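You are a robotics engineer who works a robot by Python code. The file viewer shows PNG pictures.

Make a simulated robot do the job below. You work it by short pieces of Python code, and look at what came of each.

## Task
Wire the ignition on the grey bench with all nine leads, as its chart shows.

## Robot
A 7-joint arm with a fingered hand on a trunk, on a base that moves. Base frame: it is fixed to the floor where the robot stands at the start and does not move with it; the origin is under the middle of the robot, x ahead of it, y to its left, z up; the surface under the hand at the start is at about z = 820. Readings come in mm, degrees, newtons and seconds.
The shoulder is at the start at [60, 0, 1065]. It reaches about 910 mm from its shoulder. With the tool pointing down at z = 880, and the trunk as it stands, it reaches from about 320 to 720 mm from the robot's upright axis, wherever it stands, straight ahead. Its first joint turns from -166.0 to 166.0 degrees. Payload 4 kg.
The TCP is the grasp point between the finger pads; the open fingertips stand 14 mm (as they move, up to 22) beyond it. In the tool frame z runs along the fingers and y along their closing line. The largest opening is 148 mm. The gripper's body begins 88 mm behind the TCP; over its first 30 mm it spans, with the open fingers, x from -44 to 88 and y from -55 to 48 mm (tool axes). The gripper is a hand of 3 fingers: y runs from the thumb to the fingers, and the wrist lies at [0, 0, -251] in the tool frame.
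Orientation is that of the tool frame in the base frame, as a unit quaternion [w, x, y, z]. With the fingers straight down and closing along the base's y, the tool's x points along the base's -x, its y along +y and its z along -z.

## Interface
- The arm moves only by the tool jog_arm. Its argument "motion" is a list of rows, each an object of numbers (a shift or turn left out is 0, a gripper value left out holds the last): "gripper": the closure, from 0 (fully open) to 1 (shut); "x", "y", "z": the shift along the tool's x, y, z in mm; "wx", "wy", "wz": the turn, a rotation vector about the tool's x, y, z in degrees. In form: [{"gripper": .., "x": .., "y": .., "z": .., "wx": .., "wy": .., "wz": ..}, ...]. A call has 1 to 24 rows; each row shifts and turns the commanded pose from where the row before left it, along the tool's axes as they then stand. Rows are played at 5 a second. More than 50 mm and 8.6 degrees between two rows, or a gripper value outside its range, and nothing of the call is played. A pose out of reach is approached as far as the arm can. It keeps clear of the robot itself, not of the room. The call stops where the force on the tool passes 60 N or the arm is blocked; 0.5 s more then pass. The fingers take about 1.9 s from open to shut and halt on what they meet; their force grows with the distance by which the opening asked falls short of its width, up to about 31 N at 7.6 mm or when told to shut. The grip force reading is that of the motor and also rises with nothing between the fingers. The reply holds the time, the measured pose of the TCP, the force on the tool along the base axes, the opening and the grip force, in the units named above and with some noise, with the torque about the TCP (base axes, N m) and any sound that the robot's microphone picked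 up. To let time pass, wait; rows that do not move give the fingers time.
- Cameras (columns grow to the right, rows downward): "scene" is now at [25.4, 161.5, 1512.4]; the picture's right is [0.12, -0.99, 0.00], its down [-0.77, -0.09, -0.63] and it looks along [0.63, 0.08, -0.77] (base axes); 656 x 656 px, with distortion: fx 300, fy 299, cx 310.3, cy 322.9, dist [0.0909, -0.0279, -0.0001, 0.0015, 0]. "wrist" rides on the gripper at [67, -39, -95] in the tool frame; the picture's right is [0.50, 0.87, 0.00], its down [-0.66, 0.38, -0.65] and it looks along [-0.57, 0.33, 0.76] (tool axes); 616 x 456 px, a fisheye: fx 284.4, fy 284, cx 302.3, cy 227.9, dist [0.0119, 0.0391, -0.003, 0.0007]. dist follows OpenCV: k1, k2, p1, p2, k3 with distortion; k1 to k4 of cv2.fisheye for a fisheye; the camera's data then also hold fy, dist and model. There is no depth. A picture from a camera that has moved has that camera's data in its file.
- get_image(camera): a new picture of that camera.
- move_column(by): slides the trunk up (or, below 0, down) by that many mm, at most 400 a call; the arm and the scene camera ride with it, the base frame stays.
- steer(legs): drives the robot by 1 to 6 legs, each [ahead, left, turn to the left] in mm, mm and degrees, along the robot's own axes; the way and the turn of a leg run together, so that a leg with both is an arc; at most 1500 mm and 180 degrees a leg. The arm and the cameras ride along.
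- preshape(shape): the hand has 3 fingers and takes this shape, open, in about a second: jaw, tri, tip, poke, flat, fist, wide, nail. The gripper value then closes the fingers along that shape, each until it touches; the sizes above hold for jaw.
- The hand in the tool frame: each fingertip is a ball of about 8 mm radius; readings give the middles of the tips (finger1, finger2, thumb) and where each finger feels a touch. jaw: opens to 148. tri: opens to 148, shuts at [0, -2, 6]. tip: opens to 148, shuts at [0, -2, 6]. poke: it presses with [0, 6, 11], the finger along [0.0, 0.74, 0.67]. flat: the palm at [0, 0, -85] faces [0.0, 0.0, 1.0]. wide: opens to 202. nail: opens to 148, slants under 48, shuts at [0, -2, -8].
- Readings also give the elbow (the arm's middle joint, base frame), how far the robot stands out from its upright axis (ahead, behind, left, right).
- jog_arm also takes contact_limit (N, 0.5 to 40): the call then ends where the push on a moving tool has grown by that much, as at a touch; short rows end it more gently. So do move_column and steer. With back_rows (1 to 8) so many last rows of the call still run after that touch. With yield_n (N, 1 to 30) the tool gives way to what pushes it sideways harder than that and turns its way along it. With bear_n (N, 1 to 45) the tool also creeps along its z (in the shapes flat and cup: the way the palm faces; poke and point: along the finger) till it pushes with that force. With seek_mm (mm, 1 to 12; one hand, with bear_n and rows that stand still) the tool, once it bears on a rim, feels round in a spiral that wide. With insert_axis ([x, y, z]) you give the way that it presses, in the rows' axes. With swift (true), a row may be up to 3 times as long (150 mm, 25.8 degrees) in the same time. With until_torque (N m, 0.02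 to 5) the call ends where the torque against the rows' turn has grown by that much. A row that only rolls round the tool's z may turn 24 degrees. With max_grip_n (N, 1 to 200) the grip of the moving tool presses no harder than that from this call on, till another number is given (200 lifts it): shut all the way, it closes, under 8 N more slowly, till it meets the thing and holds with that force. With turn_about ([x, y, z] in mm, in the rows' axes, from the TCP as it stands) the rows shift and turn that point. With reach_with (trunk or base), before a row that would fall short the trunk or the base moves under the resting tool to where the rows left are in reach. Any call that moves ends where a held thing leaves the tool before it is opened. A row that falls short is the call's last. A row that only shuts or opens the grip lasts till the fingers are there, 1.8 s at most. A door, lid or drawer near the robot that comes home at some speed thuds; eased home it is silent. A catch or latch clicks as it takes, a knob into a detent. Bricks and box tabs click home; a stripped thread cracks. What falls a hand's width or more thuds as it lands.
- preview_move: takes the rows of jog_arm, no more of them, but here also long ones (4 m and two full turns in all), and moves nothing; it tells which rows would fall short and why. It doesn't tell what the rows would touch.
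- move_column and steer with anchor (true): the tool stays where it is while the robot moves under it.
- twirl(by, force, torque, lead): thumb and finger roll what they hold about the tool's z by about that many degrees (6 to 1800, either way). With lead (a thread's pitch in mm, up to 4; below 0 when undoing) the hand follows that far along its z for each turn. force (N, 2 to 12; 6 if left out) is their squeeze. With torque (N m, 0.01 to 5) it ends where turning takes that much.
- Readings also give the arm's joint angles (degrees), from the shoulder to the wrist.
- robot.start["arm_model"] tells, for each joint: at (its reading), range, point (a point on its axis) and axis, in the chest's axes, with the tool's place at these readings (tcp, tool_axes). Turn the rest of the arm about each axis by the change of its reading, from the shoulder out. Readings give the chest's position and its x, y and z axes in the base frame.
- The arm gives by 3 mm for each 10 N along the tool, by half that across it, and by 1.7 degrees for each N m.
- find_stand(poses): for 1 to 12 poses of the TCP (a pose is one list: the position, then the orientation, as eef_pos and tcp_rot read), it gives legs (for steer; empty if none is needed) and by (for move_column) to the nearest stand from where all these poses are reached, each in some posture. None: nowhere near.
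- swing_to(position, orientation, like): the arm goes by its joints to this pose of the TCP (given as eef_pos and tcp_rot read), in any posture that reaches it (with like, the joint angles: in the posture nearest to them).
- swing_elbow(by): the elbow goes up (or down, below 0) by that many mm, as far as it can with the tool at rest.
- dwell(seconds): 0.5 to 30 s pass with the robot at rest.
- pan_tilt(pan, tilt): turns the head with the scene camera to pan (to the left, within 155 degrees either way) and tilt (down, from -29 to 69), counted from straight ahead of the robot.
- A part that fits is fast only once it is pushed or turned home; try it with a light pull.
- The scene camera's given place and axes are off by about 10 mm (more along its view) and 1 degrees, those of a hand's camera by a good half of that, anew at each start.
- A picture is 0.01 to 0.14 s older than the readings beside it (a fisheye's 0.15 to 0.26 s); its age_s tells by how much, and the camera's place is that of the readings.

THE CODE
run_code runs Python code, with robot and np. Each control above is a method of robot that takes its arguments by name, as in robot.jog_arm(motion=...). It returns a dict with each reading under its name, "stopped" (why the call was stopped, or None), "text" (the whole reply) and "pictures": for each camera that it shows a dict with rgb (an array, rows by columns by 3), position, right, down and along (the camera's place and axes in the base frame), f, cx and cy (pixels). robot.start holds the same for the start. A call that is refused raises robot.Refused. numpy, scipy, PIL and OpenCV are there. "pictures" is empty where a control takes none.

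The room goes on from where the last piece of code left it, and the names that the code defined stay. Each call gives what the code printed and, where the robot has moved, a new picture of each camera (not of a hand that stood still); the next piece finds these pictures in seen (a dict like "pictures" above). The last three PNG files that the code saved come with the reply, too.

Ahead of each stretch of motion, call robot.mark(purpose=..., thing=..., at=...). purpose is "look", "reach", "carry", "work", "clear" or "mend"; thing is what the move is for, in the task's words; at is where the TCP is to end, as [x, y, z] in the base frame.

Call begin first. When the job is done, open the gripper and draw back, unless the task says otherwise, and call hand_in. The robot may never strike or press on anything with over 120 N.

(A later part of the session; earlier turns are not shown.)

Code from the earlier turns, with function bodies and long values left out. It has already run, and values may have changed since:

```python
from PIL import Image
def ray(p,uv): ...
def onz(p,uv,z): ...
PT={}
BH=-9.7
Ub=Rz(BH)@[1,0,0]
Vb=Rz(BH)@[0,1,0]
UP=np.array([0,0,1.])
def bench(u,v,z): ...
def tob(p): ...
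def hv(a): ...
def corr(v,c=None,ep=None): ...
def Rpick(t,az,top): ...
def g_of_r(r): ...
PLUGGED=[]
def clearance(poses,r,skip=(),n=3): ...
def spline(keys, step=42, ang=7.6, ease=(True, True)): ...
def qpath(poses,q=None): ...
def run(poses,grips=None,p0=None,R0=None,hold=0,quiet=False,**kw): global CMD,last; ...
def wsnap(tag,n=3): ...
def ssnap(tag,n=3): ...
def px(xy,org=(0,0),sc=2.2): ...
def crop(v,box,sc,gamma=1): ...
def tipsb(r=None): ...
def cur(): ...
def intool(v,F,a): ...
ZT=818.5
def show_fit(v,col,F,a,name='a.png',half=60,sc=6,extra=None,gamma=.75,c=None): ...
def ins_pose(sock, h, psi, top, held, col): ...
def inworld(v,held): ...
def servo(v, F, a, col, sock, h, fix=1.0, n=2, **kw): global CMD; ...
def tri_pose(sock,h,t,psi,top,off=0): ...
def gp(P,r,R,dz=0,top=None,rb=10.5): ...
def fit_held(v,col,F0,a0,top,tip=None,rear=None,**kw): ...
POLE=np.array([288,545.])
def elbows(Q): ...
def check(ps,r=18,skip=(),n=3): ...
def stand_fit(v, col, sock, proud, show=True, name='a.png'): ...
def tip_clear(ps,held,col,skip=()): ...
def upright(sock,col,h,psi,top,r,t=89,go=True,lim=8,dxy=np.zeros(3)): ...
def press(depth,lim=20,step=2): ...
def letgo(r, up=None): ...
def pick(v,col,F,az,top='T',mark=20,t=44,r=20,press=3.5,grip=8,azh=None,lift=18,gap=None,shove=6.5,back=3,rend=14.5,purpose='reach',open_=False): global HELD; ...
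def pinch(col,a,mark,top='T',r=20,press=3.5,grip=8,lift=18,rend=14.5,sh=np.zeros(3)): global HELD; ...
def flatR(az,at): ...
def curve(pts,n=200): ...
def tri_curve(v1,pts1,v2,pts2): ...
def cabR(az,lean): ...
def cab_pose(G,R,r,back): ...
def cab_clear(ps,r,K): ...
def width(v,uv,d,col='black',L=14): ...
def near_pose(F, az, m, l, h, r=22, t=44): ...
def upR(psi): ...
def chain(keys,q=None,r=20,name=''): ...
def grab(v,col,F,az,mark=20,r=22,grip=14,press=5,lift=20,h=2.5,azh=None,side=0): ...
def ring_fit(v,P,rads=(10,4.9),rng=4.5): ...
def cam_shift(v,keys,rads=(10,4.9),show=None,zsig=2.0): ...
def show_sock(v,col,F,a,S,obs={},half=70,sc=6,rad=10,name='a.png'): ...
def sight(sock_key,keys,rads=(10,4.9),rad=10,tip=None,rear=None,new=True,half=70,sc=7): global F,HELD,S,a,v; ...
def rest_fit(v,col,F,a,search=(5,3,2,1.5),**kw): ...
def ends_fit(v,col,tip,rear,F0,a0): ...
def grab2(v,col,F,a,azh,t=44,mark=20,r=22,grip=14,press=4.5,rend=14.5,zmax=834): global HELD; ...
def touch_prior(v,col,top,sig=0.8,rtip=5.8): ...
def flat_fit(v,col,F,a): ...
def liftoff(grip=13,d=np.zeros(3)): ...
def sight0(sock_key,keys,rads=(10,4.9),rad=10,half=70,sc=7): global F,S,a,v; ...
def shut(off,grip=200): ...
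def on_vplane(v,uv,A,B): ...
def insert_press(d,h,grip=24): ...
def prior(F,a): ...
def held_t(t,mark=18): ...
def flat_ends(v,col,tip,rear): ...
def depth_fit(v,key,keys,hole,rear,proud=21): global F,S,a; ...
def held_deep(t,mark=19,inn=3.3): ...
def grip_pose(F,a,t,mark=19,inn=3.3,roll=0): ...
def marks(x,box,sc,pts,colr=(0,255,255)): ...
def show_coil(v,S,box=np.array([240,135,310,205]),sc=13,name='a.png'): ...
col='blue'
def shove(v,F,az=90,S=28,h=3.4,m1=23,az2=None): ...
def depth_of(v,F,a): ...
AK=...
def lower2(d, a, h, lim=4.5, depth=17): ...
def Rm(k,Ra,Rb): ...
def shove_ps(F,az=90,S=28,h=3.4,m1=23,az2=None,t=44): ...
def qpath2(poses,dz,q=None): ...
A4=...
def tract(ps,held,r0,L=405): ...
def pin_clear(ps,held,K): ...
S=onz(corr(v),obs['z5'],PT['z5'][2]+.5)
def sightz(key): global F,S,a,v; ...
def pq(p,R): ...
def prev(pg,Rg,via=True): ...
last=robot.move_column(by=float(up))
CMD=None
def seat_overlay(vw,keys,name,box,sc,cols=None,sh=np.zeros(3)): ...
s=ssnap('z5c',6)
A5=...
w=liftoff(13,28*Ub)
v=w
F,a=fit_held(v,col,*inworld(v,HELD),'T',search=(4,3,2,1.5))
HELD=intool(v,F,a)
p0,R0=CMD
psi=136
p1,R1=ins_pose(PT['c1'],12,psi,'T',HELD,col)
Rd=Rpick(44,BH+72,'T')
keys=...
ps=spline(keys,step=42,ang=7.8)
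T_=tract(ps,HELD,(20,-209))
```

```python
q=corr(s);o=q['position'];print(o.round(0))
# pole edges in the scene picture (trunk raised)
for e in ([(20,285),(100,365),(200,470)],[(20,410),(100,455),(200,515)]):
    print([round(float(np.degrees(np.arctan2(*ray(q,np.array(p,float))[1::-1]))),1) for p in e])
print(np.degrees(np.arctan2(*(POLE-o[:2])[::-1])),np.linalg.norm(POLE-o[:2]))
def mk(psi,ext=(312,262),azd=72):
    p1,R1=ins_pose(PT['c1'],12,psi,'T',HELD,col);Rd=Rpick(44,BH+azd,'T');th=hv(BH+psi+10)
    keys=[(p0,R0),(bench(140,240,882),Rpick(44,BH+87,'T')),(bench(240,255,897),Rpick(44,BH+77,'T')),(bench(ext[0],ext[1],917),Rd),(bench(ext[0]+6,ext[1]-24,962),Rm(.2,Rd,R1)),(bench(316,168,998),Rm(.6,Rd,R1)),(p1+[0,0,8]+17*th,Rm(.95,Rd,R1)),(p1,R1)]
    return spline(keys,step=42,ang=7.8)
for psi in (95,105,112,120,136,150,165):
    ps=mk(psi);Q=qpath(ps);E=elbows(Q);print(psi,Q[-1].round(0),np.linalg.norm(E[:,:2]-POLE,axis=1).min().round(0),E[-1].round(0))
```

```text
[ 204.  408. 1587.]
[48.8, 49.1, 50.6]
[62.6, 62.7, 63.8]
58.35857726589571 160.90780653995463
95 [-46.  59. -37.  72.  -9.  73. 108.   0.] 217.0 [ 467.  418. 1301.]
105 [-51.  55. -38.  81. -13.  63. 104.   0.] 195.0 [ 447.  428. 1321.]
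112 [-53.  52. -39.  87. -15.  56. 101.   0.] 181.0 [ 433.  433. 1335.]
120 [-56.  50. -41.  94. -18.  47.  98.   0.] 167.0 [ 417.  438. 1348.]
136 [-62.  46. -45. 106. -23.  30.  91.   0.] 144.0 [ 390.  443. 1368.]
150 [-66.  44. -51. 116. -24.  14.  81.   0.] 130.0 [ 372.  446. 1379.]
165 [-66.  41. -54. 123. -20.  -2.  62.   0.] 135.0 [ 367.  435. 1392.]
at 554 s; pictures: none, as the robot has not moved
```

```python
ps=mk(120,ext=(316,268));check(ps,14);print(tip_clear(ps,HELD,col));T_=tract(ps,HELD,(20,-209));print(T_[-1],np.linalg.norm(T_[-1,:2]-tob(PT['c1'])[:2]))
assert qpath(ps)[:,7].max()<1
robot.mark(purpose='carry',thing='blue lead 1 to cap tower 1',at=list(ps[-1][0]))
run(ps,hold=2);print(last['elbow'])
sight0('c1',['c1'])
Image.fromarray(crop(v,(220,130,380,290),6,.5)).save('b.png')
```

```text
n 21 q end [-57.  50. -41.  94. -18.  47.  97.   0.] qmin [-57.  37. -41.  91. -18.  30.  -6.] qmax [  6.  50.  17. 140.  96.  50.  97.   0.] pole min 166.0 end 167.0 elbow [ 417.  439. 1347.]
[('plc5', (21.4, 20, 8)), ('plc0', (25.2, 20, 8)), ('plc4', (27.3, 20, 16))]
[(12.0, 'twc1', 20), (29.3, 'plc5', 20), (29.7, 'plc0', 20)]
[ 80.71 -69.69 294.91] 294.90719071311776
t 559.3 stop None p [733.3 254.1 982. ] F [-0.1, 0.0, -0.4] M [0.03, -0.03, -0.03] w 19.2 ff 12.7 tips [[12.7, 3.6, 3.0], [-13.1, 4.3, 4.6], [0.1, -9.6, 1.9]] q [-57, 50, -41, 94, -16, 47, 97] {'mean force': [0.25, 0.06, -0.34], 'touch': [[7.3, 4.3, 4.5], [-7.5, 4.4, 3.9], [-0.2, -6.3, 7.5]]}
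   err [ 0.8  2.9 -2.9] [ 0.39  0.19 -0.14]
[416.4, 439.9, 1343.2]
c1 [-1.8  0.2] 9.4 | 
shift [-1.7  0.3  0.1] res [ 0. -0.]
tip-S [2.4 2.9 9. ] [-0.    0.01 -1.  ]
box (np.int64(199), np.int64(100), np.int64(339), np.int64(240)) 7
at 560 s; pictures: scene, wrist, a.png, b.png
```

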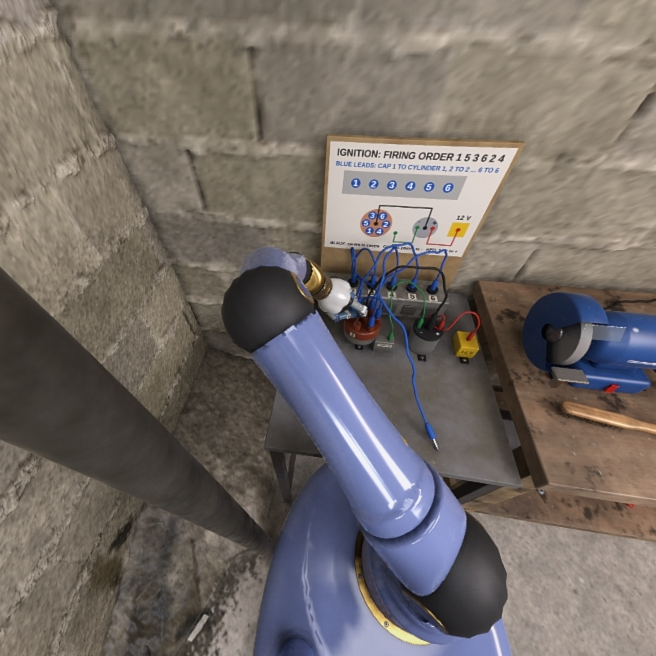

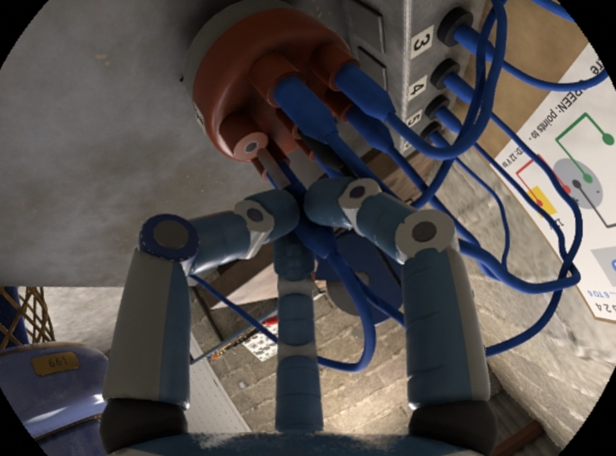

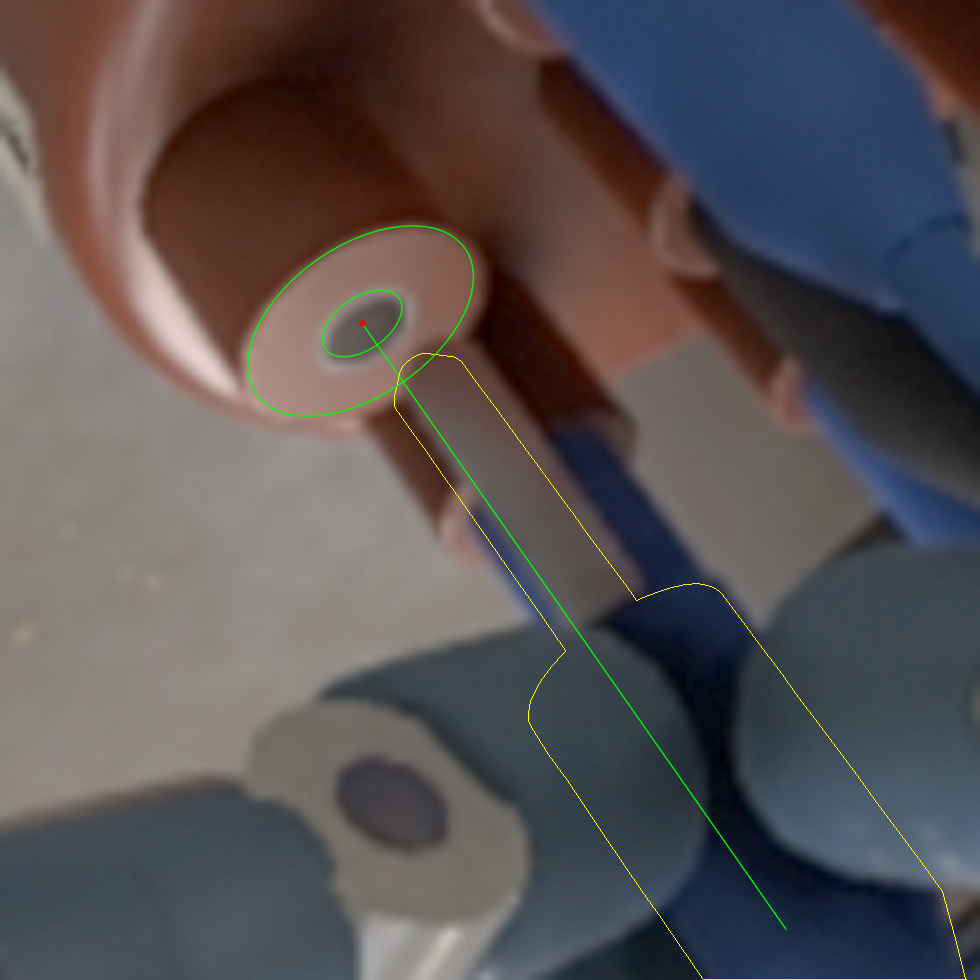

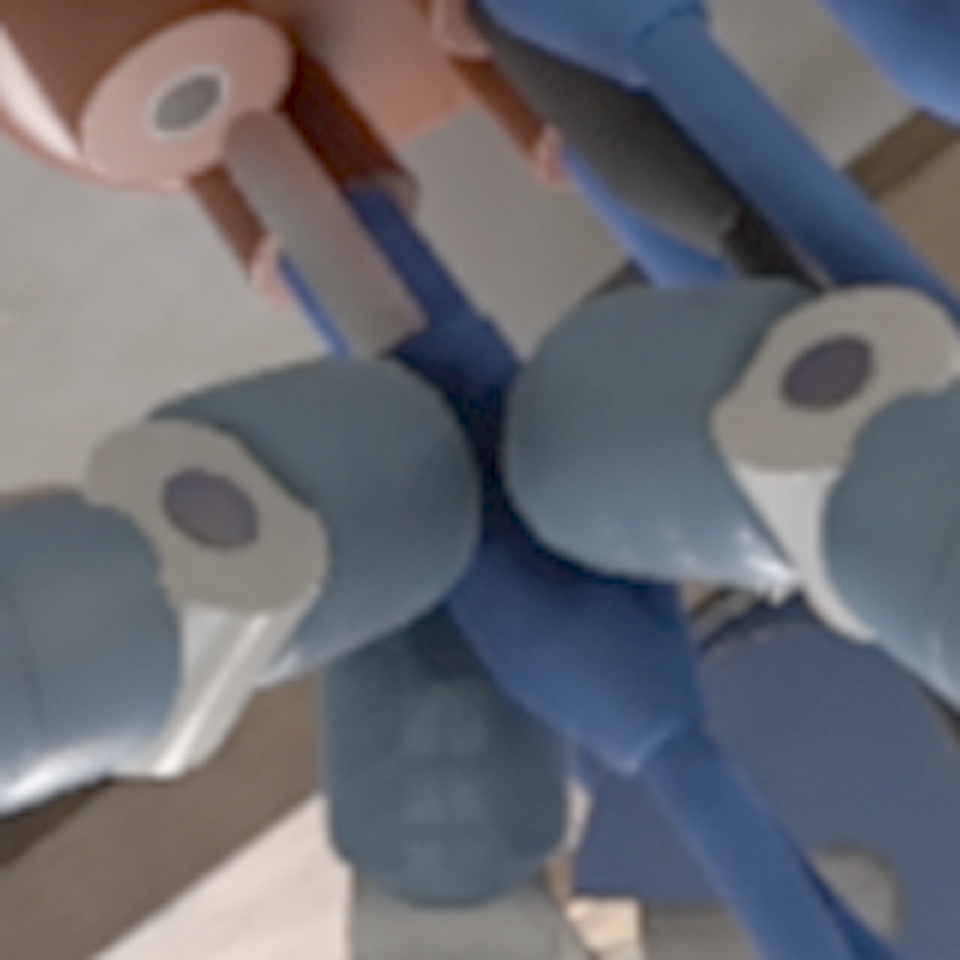

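```python
Image.fromarray(crop(v,(240,30,420,170),6,.6)).save('c.png')
sight('c1',['c1'],tip=px((257,139),(220,130),6),rear=px((672,748),(220,130),6),new=False);print(depth_of(v,F,a))
Image.open('a.png').save('b.png')
servo(v,F,a,col,S,3.5,fix=0,hold=2)
sight0('c1',['c1'])
```

```text
c1 [-1.8  0.2] 9.4 | 
shift [-1.7  0.3  0.1] res [ 0. -0.]
(65, 0.43) F_tool [ 1.4 -7.8 19.2] t 49.4 skew -4.9 marks [18.7, 20.1, 12.0] dist [13.0, 12.9, 12.7]
tip-S [3.4 1.4 8.6] [ 0.01 -0.03 -1.  ]
box (np.int64(199), np.int64(99), np.int64(339), np.int64(239)) 7
-1.1
t 561.1 stop None p [729.5 251.5 976.6] F [-0.2, -0.4, 0.2] M [0.02, -0.02, 0.02] w 18.5 ff 12.7 tips [[10.9, 4.5, 3.7], [-13.1, 4.3, 4.6], [0.1, -9.6, 1.9]] q [-57, 51, -41, 95, -16, 46, 97] {'mean force': [-0.15, -0.71, -0.79], 'touch': [[7.1, 4.5, 3.8], [-8.1, 3.9, 3.2], [0.0, -4.8, 7.2]]}
   err [-0.4 -1.1 -0.3] [-0.04 -0.08 -0.07]
c1 [-0.9 -2.4] 7.7 | 
shift [-0.6 -1.2  0.8] res [-0. -0.]
tip-S [-1.4  0.4  2.5] [ 0.01 -0.03 -1.  ]
box (np.int64(204), np.int64(99), np.int64(344), np.int64(239)) 7
at 561 s; pictures: scene, wrist, c.png, b.png, a.png
```

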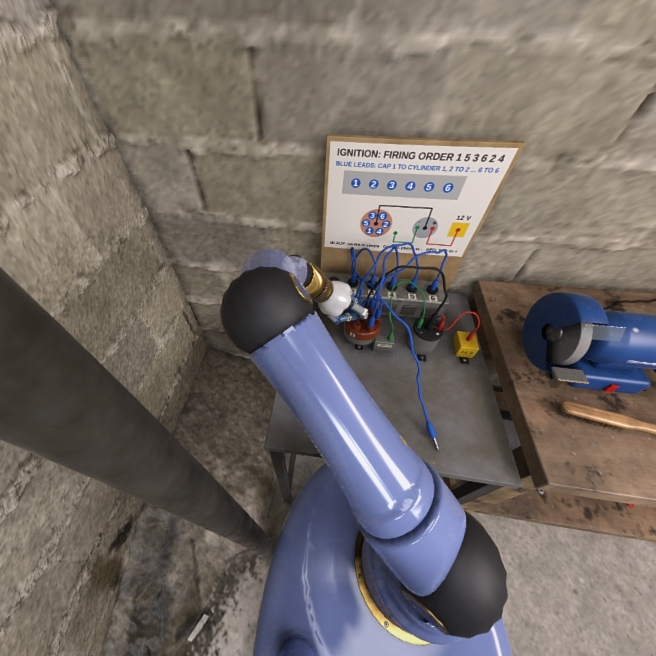

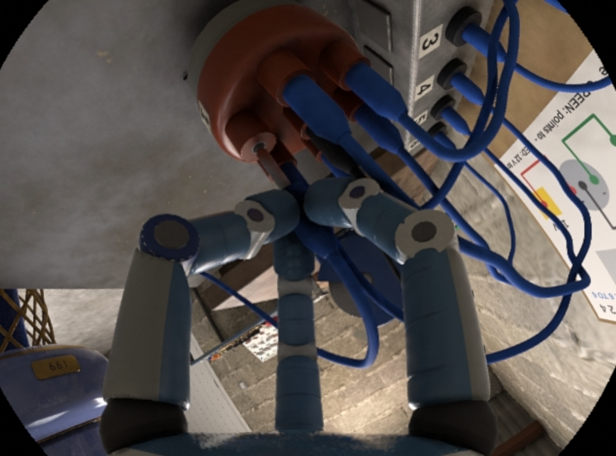

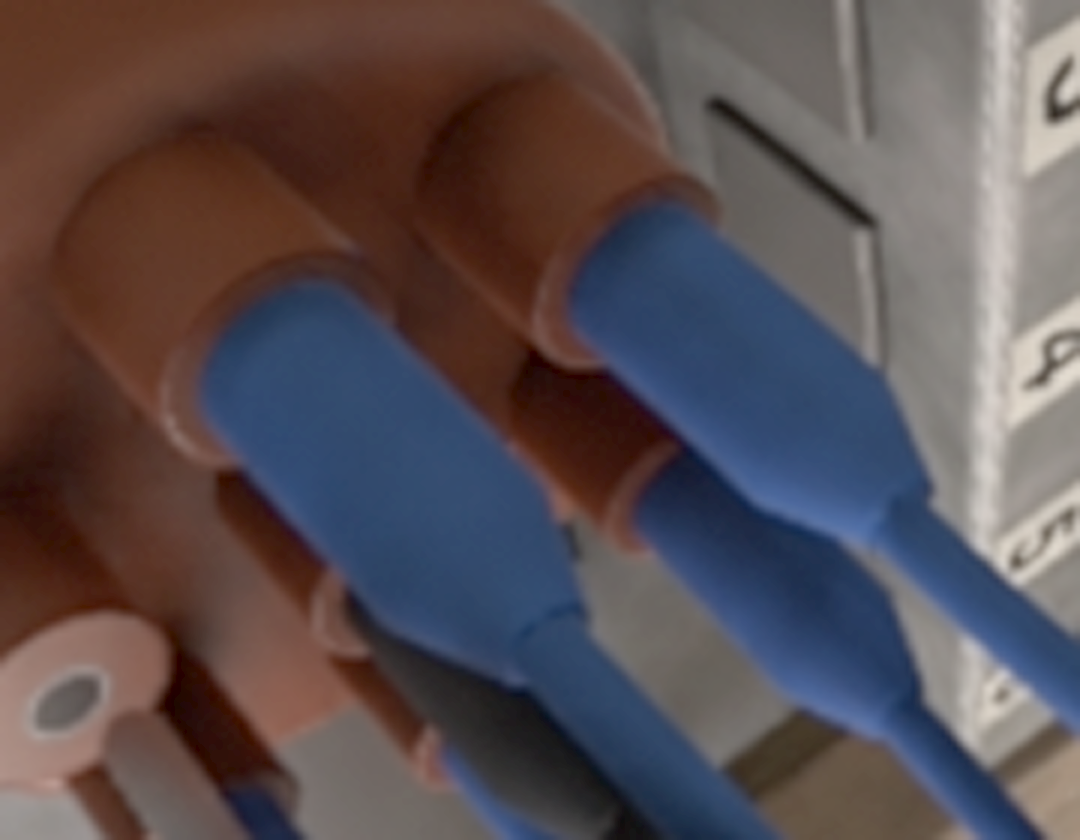

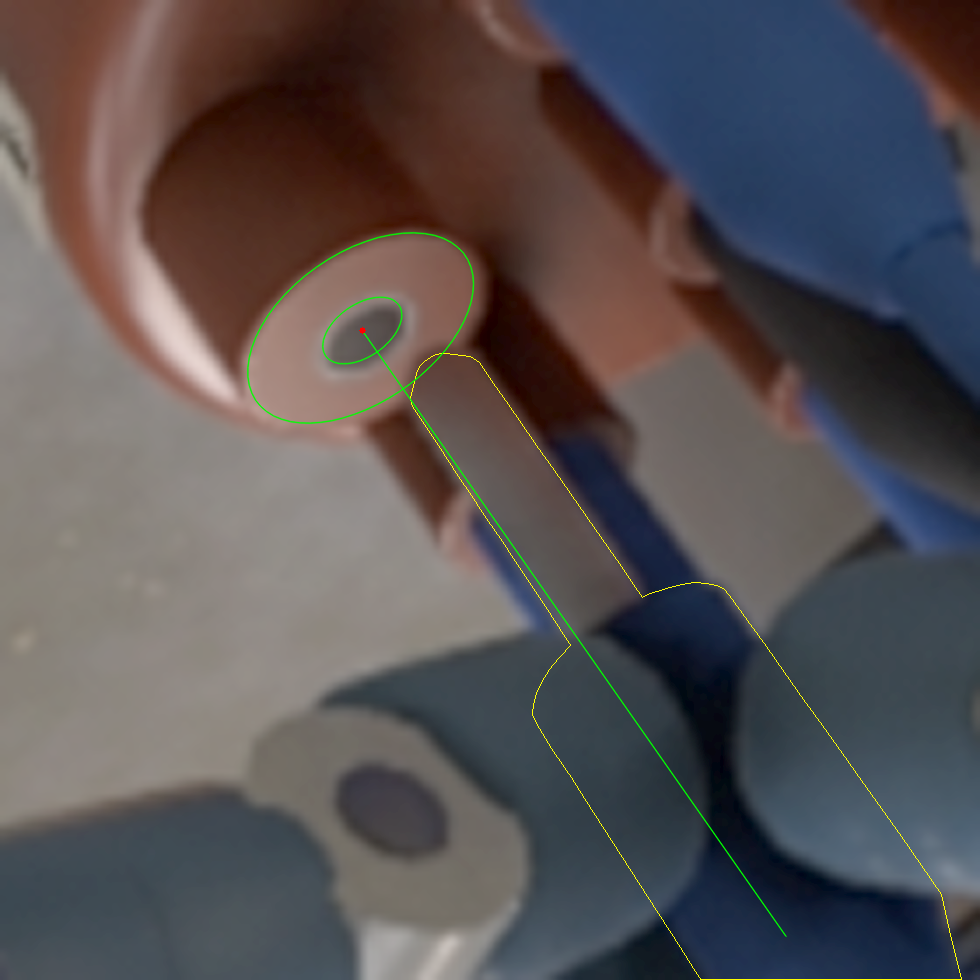

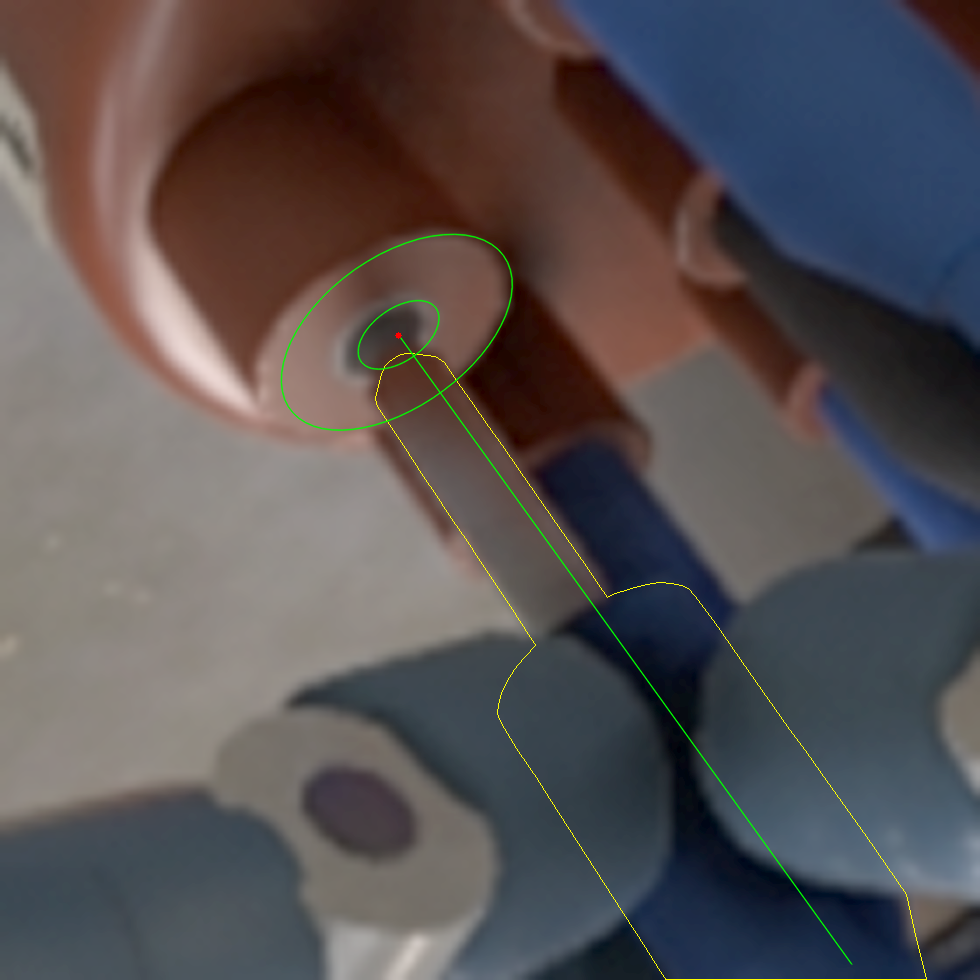

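```python
S=onz(corr(v),px((385,339),(204,99),7),PT['c1'][2]+.1);e=F+30*a-S;print(e,S-PT['c1'])
assert np.linalg.norm(e[:2])<2.5
robot.mark(purpose='work',thing='blue lead 1: start the pin in cap tower 1',at=list(cur()[0]-[0,0,15]))
S0=S.copy()
lower2(-e*[1,1,0],a*.6,e[2],lim=4,depth=16)
print(last['force'],last.get('touch'))
v=wsnap('c1in',3);Image.fromarray(crop(v,(220,130,380,290),6,.5)).save('b.png')
F,a=inworld(v,HELD);print('tip-S',(F+30*a-S0).round(1));show_fit(v,col,F,a,half=80,sc=6,gamma=.5,c=np.array([300,210]))
```

```text
[-0.27  0.54  3.27] [-1.68 -1.43  0.1 ]
t 563.9 stop stopped in row 9: the force on the tool changed by as much as was asked; the commanded pose now lies on the row's line, as far along as the tool got p [729.9 250.7 964.5] F [-1.5, 2.1, -0.7] M [0.08, 0.06, 0.03] w 18.3 ff 13.1 tips [[10.9, 4.5, 3.7], [-13.1, 4.3, 4.6], [0.1, -9.6, 1.9]] q [-56, 52, -41, 94, -16, 45, 98] {'touch': [[6.9, 4.4, 4.8], [-8.5, 4.3, 2.7], [-0.3, -7.9, 8.8]], 'stopped in row 9': "the force on the tool changed by as much as was asked; the commanded pose now lies on the row's line, as far along as the tool got"}
   err [-0.1  1.   5.4] [0.08 0.25 0.03]
moved [  0.6  -0.6 -12.2]
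[-1.5, 2.1, -0.7] [[6.9, 4.4, 4.8], [-8.5, 4.3, 2.7], [-0.3, -7.9, 8.8]]
tip-S [-0.1 -0.1 -9. ]
box (np.int64(220), np.int64(130), np.int64(380), np.int64(290)) sc 6
at 564 s; pictures: scene, wrist, b.png, a.png
```

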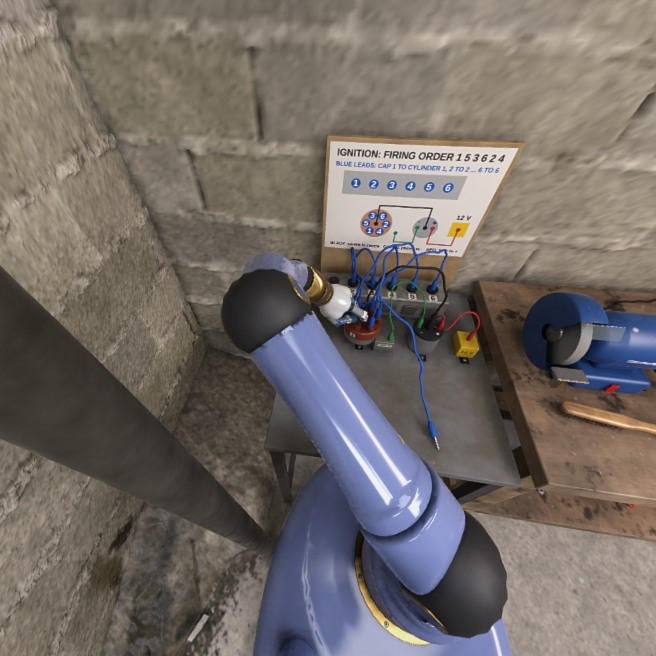

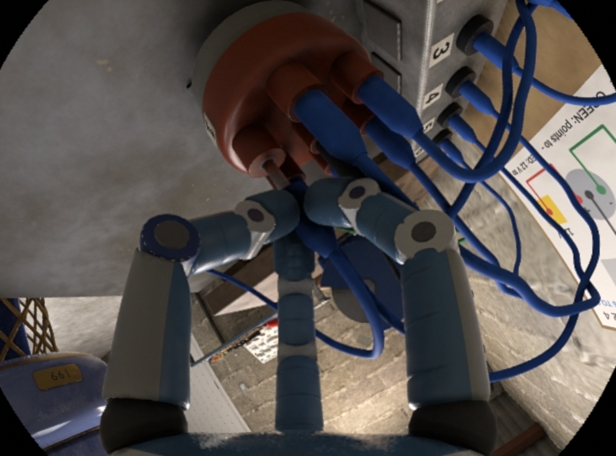

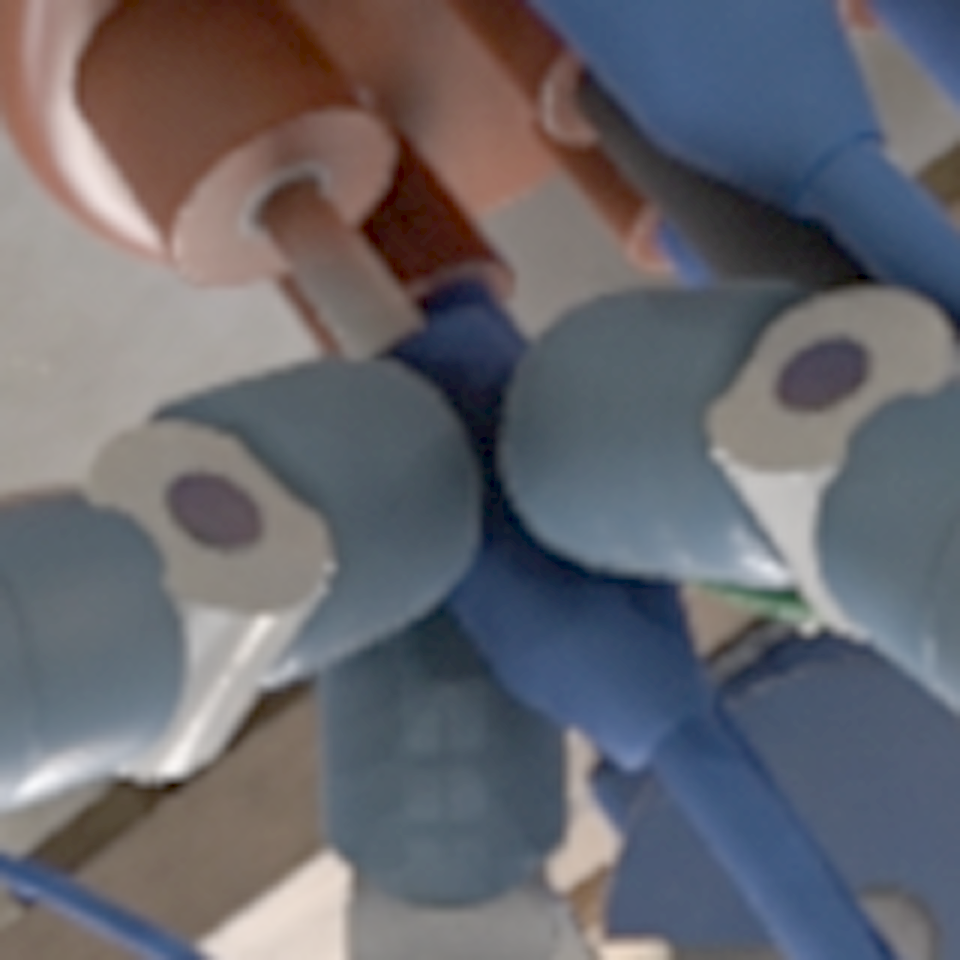

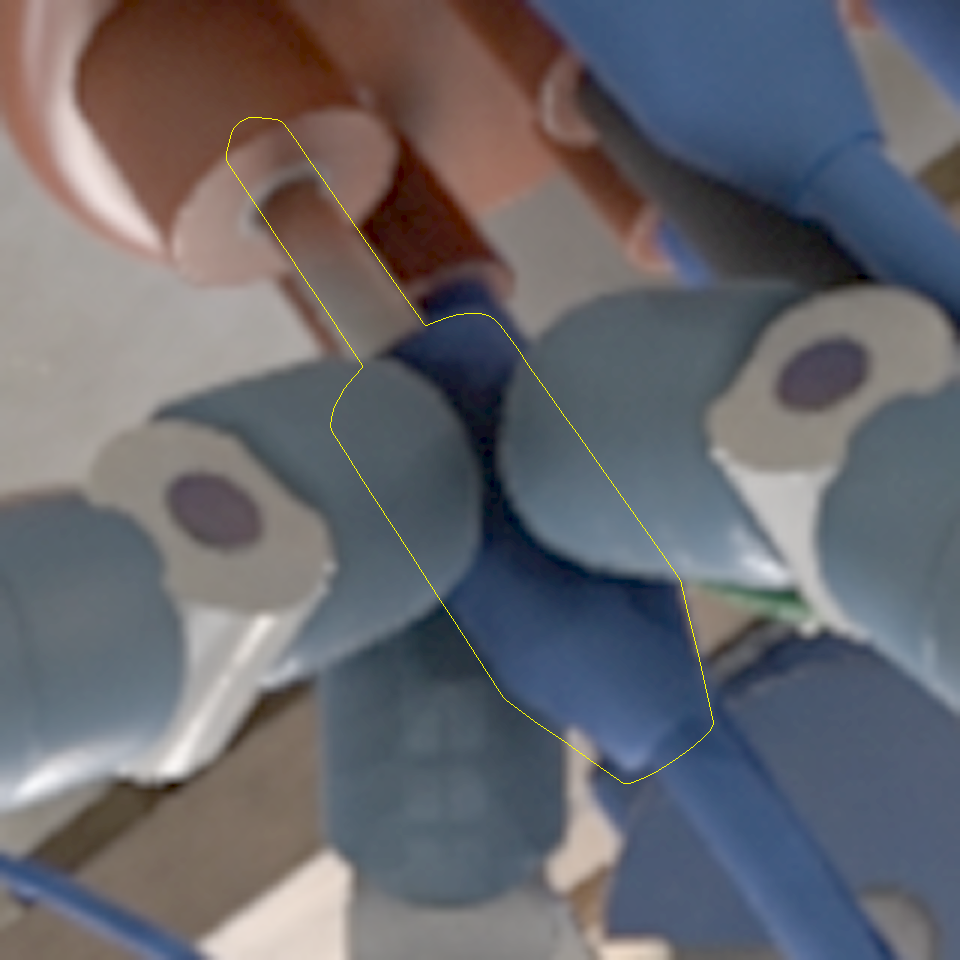

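```python
press(3.5,lim=6,step=1.75)
dxy=np.array([-1.7,-0.6,0])+1.0*hv(BH+113)
v=upright(PT['c1'],col,38,113,'T',20,t=78,dxy=dxy)
F,a,off=stand_fit(v,col,PT['c1']+np.array([-1.7,-0.6,0]),20)
```

```text
t 565.1 stop stopped in row 2: the force on the tool changed by as much as was asked; the commanded pose now lies on the row's line, as far along as the tool got p [730.7 251.6 963.9] F [-2.9, 1.6, 1.7] M [0.07, 0.02, 0.01] w 18.4 ff 13.4 tips [[10.9, 4.5, 3.7], [-13.1, 4.3, 4.6], [0.1, -9.6, 1.9]] q [-56, 52, -41, 94, -16, 45, 98] {'touch': [[7.0, 4.2, 3.4], [-7.1, 3.9, 4.1], [0.2, -7.2, 8.7]], 'stopped in row 2': "the force on the tool changed by as much as was asked; the commanded pose now lies on the row's line, as far along as the tool got"}
   err [-0.4  1.3  3.1] [ 0.05 -0.06 -0.1 ]
HEARD None moved [ 0.9  0.9 -0.7]
n 6 q end [-31.  41. -23.  91.   4.  48.  77.   0.] qmin [-54.  41. -39.  91. -14.  45.  77.] qmax [-31.  51. -23.  94.   4.  48.  96.   0.] pole min 178.0 end 267.0 elbow [ 445.  329. 1384.]
[('plc5', (6.1, 0, 9)), ('plc0', (7.1, 5, 8)), ('plc4', (11.1, 5, 16))]
[0.6, 1.5, 2.3, 3.0, 3.4, 3.6]
t 568.1 stop None p [732.8 245.8 968.1] F [0.6, 0.2, 1.0] M [0.01, -0.03, -0.03] w 23.8 ff 0.0 tips [[21.4, 14.0, 6.4], [-18.3, 9.9, 6.4], [0.4, -19.7, 5.7]] q [-31, 40, -24, 92, 4, 48, 77] {}
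   err [ 0.7 -0.5  0.4] [-0.26 -0.19  0.35]
(44, 0.4) F-sock [-0.1 -1.5 17.7] a [ 0.07  0.05 -1.  ] grip at 20.5 offset [-2.1 -3.1 -0.3] tool [-2.8  2.4  0.9]
box (np.int64(227), np.int64(128), np.int64(367), np.int64(268)) sc 5
at 568 s; pictures: scene, wrist, a.png
```

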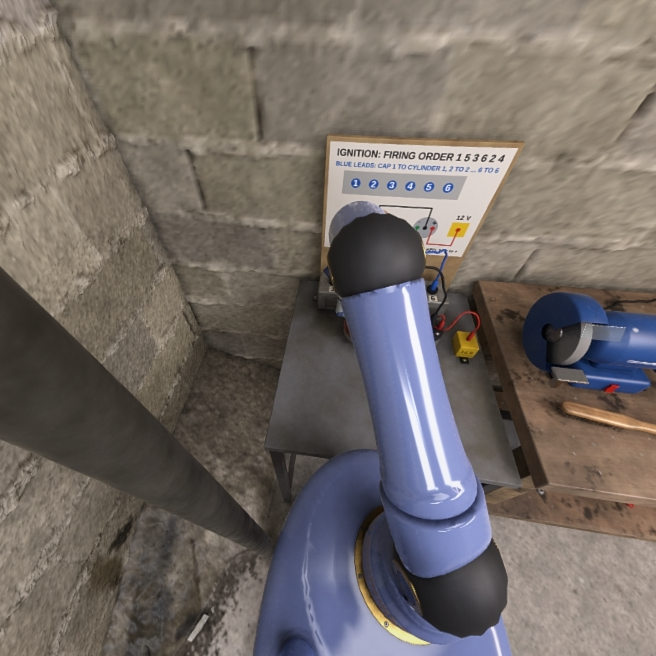

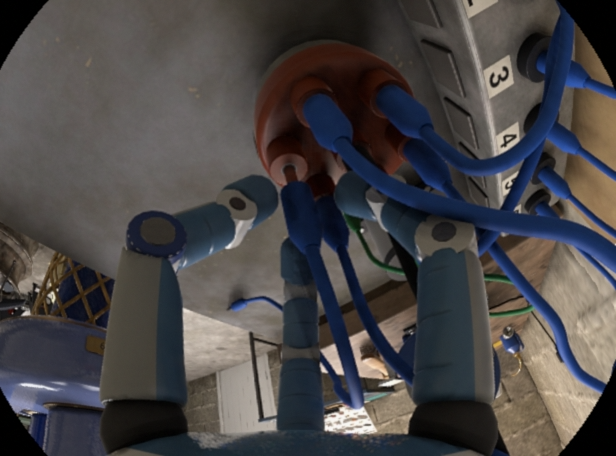

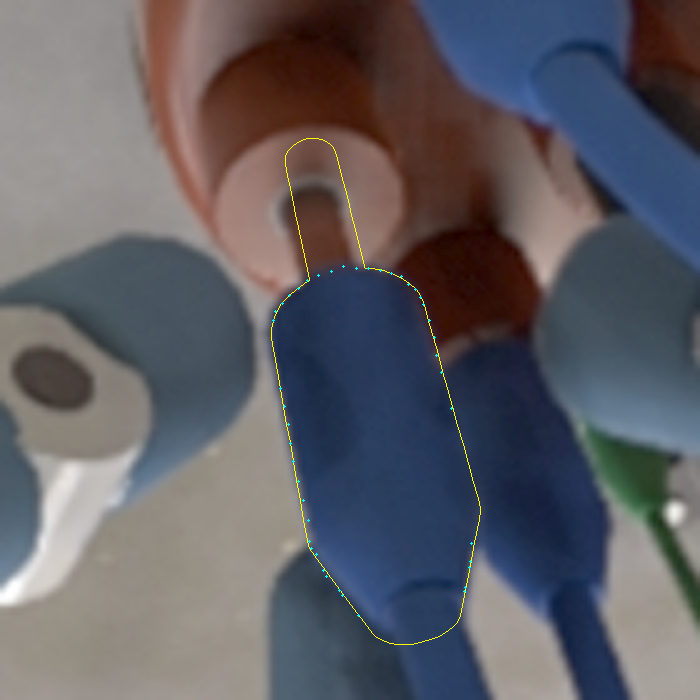

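```python
th=hv(BH+113)
shut(np.array([0.0,-0.3,-2.5])+1.3*th,28)
print(last['force'])
press(30,lim=23,step=2.5)
print(last['force'],tipsb())
v=wsnap('c1p',3);Image.fromarray(crop(v,(200,110,400,310),5,.5)).save('a.png')
```

```text
shut [-0.4, -0.9, -0.4] 28.2 [[7.0, 5.4, 5.8], [-7.6, 5.9, 5.9], [0.8, -5.3, 6.4]] r [14.7 14.1 11.4] z [7.5 5.7 5.7]
[-0.4, -0.9, -0.4]
t 571.9 stop None p [732.6 247.3 944.4] F [-1.7, 2.5, 20.2] M [0.0, -0.11, -0.01] w 8.2 ff 27.7 tips [[12.0, 8.0, 5.9], [-11.3, 6.2, 4.8], [0.0, -9.5, 4.9]] q [-31, 43, -23, 92, 5, 45, 77] {'touch': [[7.5, 6.4, 5.6], [-5.9, 4.9, 4.9], [0.8, -5.6, 6.0]], 'heard': 'snap'}
   err [1.7 0.3 8.8] [-0.1  -0.41  0.06]
HEARD snap moved [  0.5   0.2 -20.9]
[-1.7, 2.5, 20.2] [array([340.7,  89.4, 940.5]), array([318.6,  82. , 941. ]), array([322.9, 100.5, 937.6])]
at 572 s; pictures: scene, wrist, a.png
```

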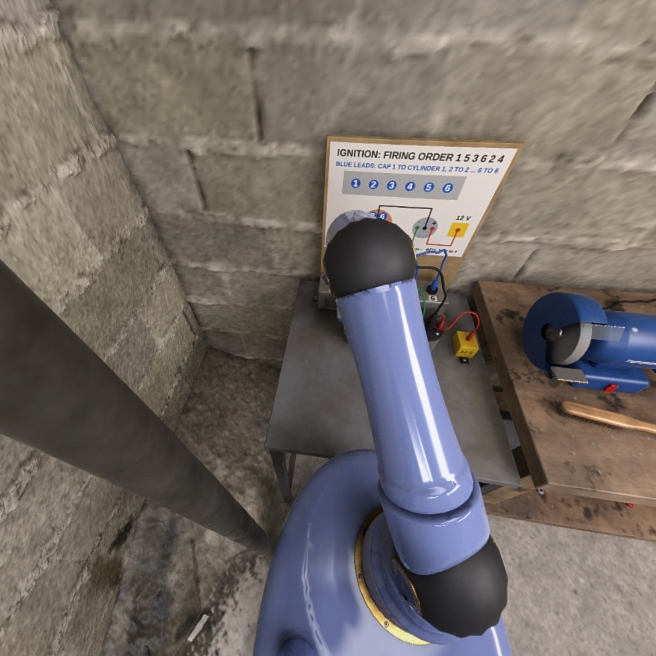

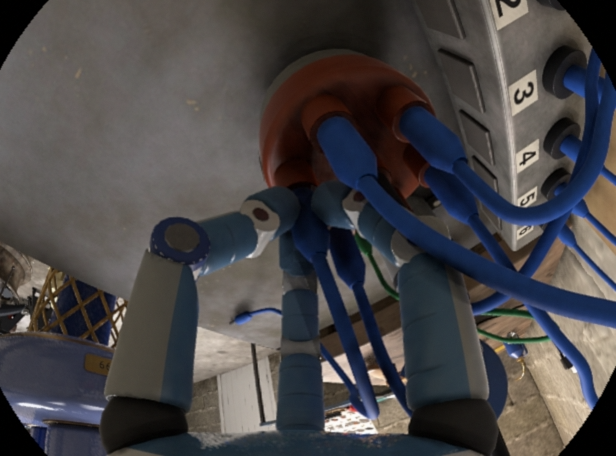

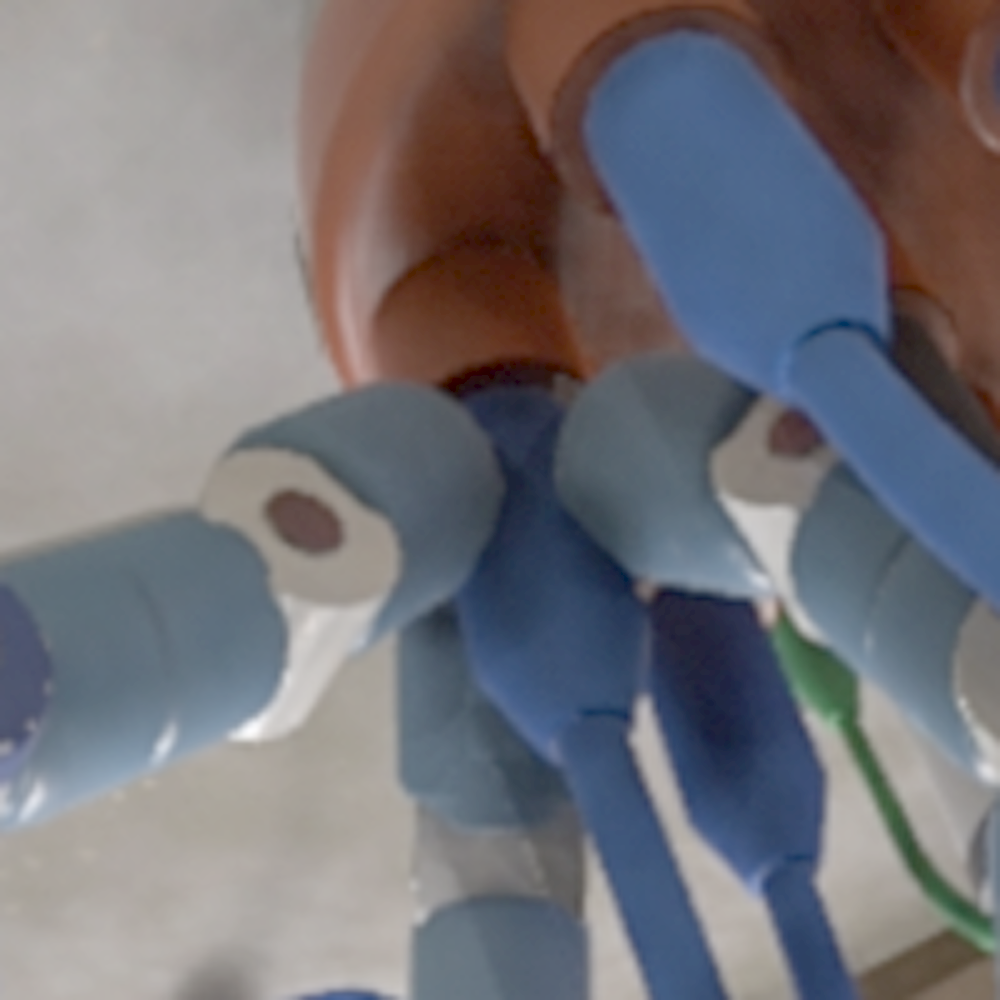

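```python
PLUGGED.append('c1')
th=hv(BH+152)
robot.mark(purpose='clear',thing='blue lead 1',at=list(cur()[0]+[0,0,58]+75*th))
p1,R1=letgo(20)
p1=cur()[0]
ps=[(p1+[0,0,z]+d*th,R1) for z,d in ((10,0),(24,1),(38,7),(48,22),(55,48),(58,75))]
check(ps,20,skip=('twc1',),n=4)
run(ps,None,p1,R1,hold=1)
v=wsnap('c1c',2);s=ssnap('c1c',3)
Image.fromarray(crop(v,(0,0,616,456),2,0.8)).save('b.png')
```

```text
n 6 q end [-42.  30. -26. 104.   1.  47.  85.   0.] qmin [-42.  30. -26.  93.   1.  45.  77.] qmax [-31.  42. -23. 104.   5.  49.  85.   0.] pole min 225.0 end 225.0 elbow [ 387.  343. 1426.]
[('plc1', (0.1, 1, 8)), ('plc0', (5.0, 0, 9)), ('plc5', (5.6, 0, 9)), ('plc4', (10.3, 0, 17))]
t 574.8 stop None p [ 672.6  293.4 1000.8] F [-0.2, 0.1, -0.7] M [0.0, -0.03, 0.01] w 24.7 ff 0.1 tips [[16.4, 10.4, 6.0], [-18.0, 9.8, 6.0], [0.2, -19.5, 6.9]] q [-42, 30, -26, 103, 1, 48, 85] {}
   err [1.2 1.5 1.4] [-0.1   0.39 -0.1 ]
at 575 s; pictures: scene, wrist, b.png
```

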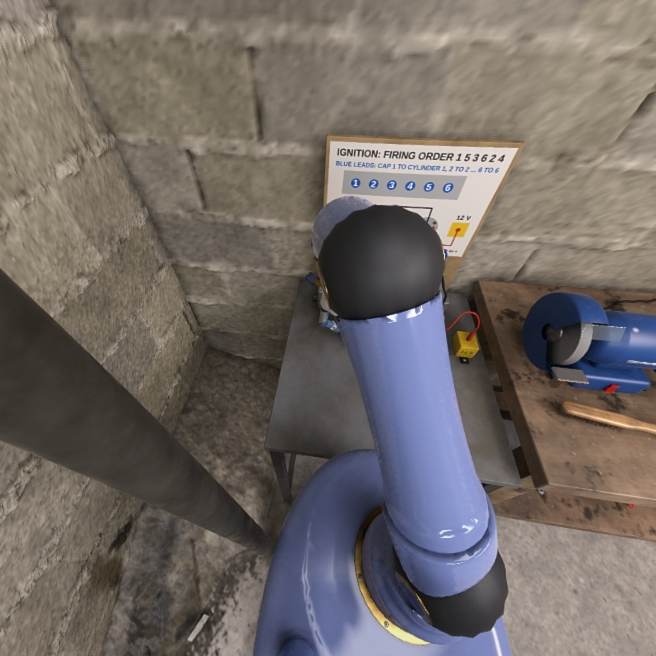

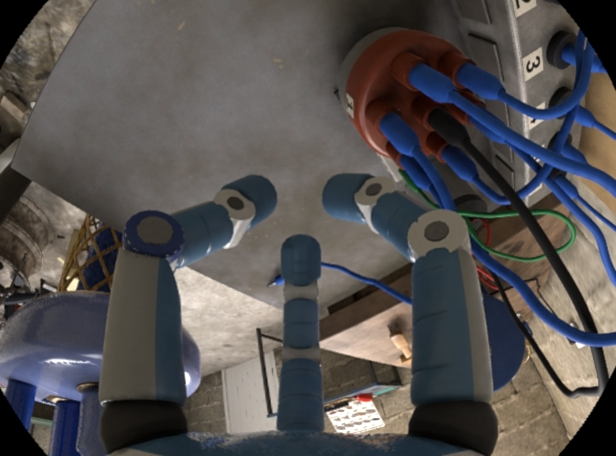

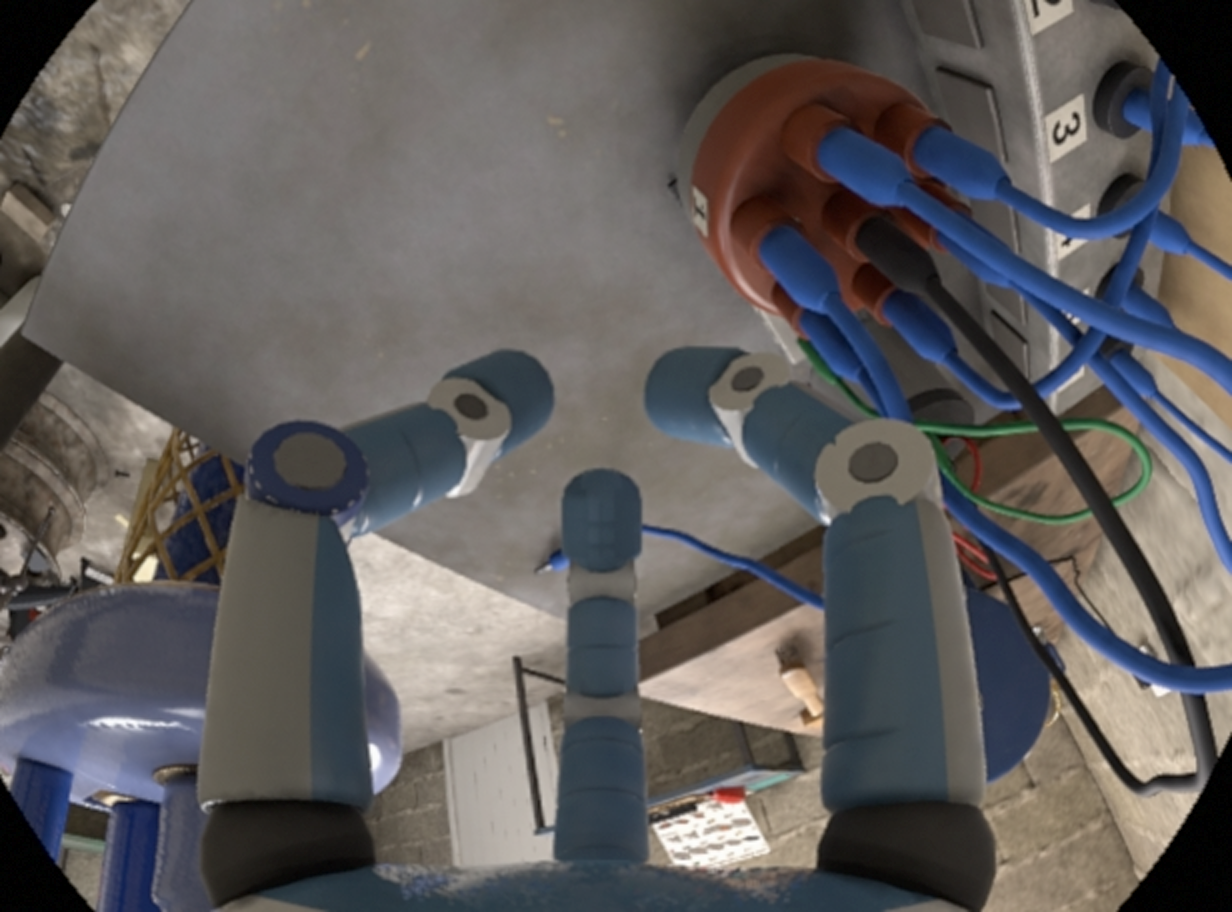

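```python
q=corr(v);T_=onz(q,px((536,572),(0,0),2),ZT+3);print(tob(T_))
qs=corr(s);T2=onz(qs,np.array([438,450.]),ZT+3);B2=onz(qs,np.array([428,421.]),ZT+16);print(tob(T2),tob(B2),np.linalg.norm(T2-B2))
sp=[(428,421),(422,400),(420,370),(412,345),(408,325),(395,308),(380,300)]
A1=tri_curve(v,[(324,265),(350,273),(375,283),(408,301)],s,sp)
az=np.degrees(np.arctan2(*(tob(T2)-tob(B2))[1::-1]));print(az)
```

```text
[  40.62 -121.74  821.5 ]
[  42.36 -123.14  821.5 ] [ 105.29 -104.96  834.5 ] 66.77809635644073
[324 265] -> [168.2 -88.4 866.4] miss 0.6 j 44
[350 273] -> [203.5 -78.2 904.8] miss 0.4 j 73
[375 283] -> [234.6 -53.8 946.7] miss 0.1 j 104
[408 301] -> [262.1 -35.  989.6] miss 0.5 j 133
-163.8812014762343
at 575 s; pictures: none, as the robot has not moved
```

```python
A1=np.array([bench(105,-105,834),bench(168,-88,866),bench(203,-76,905),bench(235,-54,947),bench(262,-35,990),bench(290,15,1030),bench(315,68,1020),bench(327,89,985),bench(328,91,960)])
az=-164;a=hv(BH+az)*np.cos(.25)-UP*np.sin(.25);F=bench(69.5,-115,829)
p0,R0=cur();print(tob(p0))
Rg=Rpick(42,BH+az,'T');ph=gp(F-21.5*a,22,Rg,26,'T')
keys=[(p0,R0),(bench(200,100,995),upR(135)),(bench(135,25,975),upR(165)),(bench(95,-60,945),Rm(.15,upR(190),Rg)),(bench(75,-108,905),Rm(.62,upR(195),Rg)),(ph,Rg)]
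ps=spline(keys,step=44,ang=8);check(ps,22);Q=qpath(ps);print(Q[:,[3,7]].round(0).T)
cc=cab_clear(ps,22,A1);print(cc)
if Q[:,7].max()<1 and Q[:,3].max()<143 and min(cc[:-2])>15:
    robot.mark(purpose='reach',thing='blue lead 1, free plug',at=list(ph))
    run(ps,[g_of_r(25)]*4+[g_of_r(22)]*(len(ps)-4),p0,R0,hold=2)
    v=wsnap('r1',3);print(tipsb())
    Image.fromarray(crop(v,(220,110,420,310),5,.6)).save('b.png')
```

```text
[ 258.7   128.48 1000.94]
n 16 q end [ -2.  52. -15. 107.  -7.  61. -22.   0.] qmin [-40.  13. -24. 106.  -7.  34. -26.] qmax [  1.  52. -13. 135.   8.  61.  81.   0.] pole min 231.0 end 396.0 elbow [ 494.  207. 1332.]
[('table', (28.5, 15, 8)), ('plc1', (60.4, 0, 8)), ('plc5', (82.0, 0, 8))]
[[106. 110. 114. 118. 123. 127. 131. 133. 135. 135. 135. 130. 125. 119. 112. 107.]
 [  0.   0.   0.   0.   0.   0.   0.   0.   0.   0.   0.   0.   0.   0.   0.   0.]]
[55.0, 60.0, 64.0, 73.0, 85.0, 98.0, 103.0, 100.0, 95.0, 90.0, 85.0, 79.0, 65.0, 50.0, 33.0, 14.0]
t 578.5 stop None p [461.4  86.1 869.5] F [-0.5, -0.1, -0.3] M [0.01, 0.0, 0.02] w 27.6 ff 0.0 tips [[19.1, 11.1, 5.8], [-19.0, 10.3, 6.4], [-0.8, -22.1, 6.2]] q [-2, 52, -14, 107, -8, 62, -21] {'mean force': [0.28, 0.11, 0.0]}
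   err [ 0.2 -1.3  2.7] [-0.06  0.26 -0.14]
[array([ 84.9, -92.1, 857.7]), array([  94.4, -129. ,  857.8]), array([  66.5, -118. ,  879.8])]
at 579 s; pictures: scene, wrist, b.png
```

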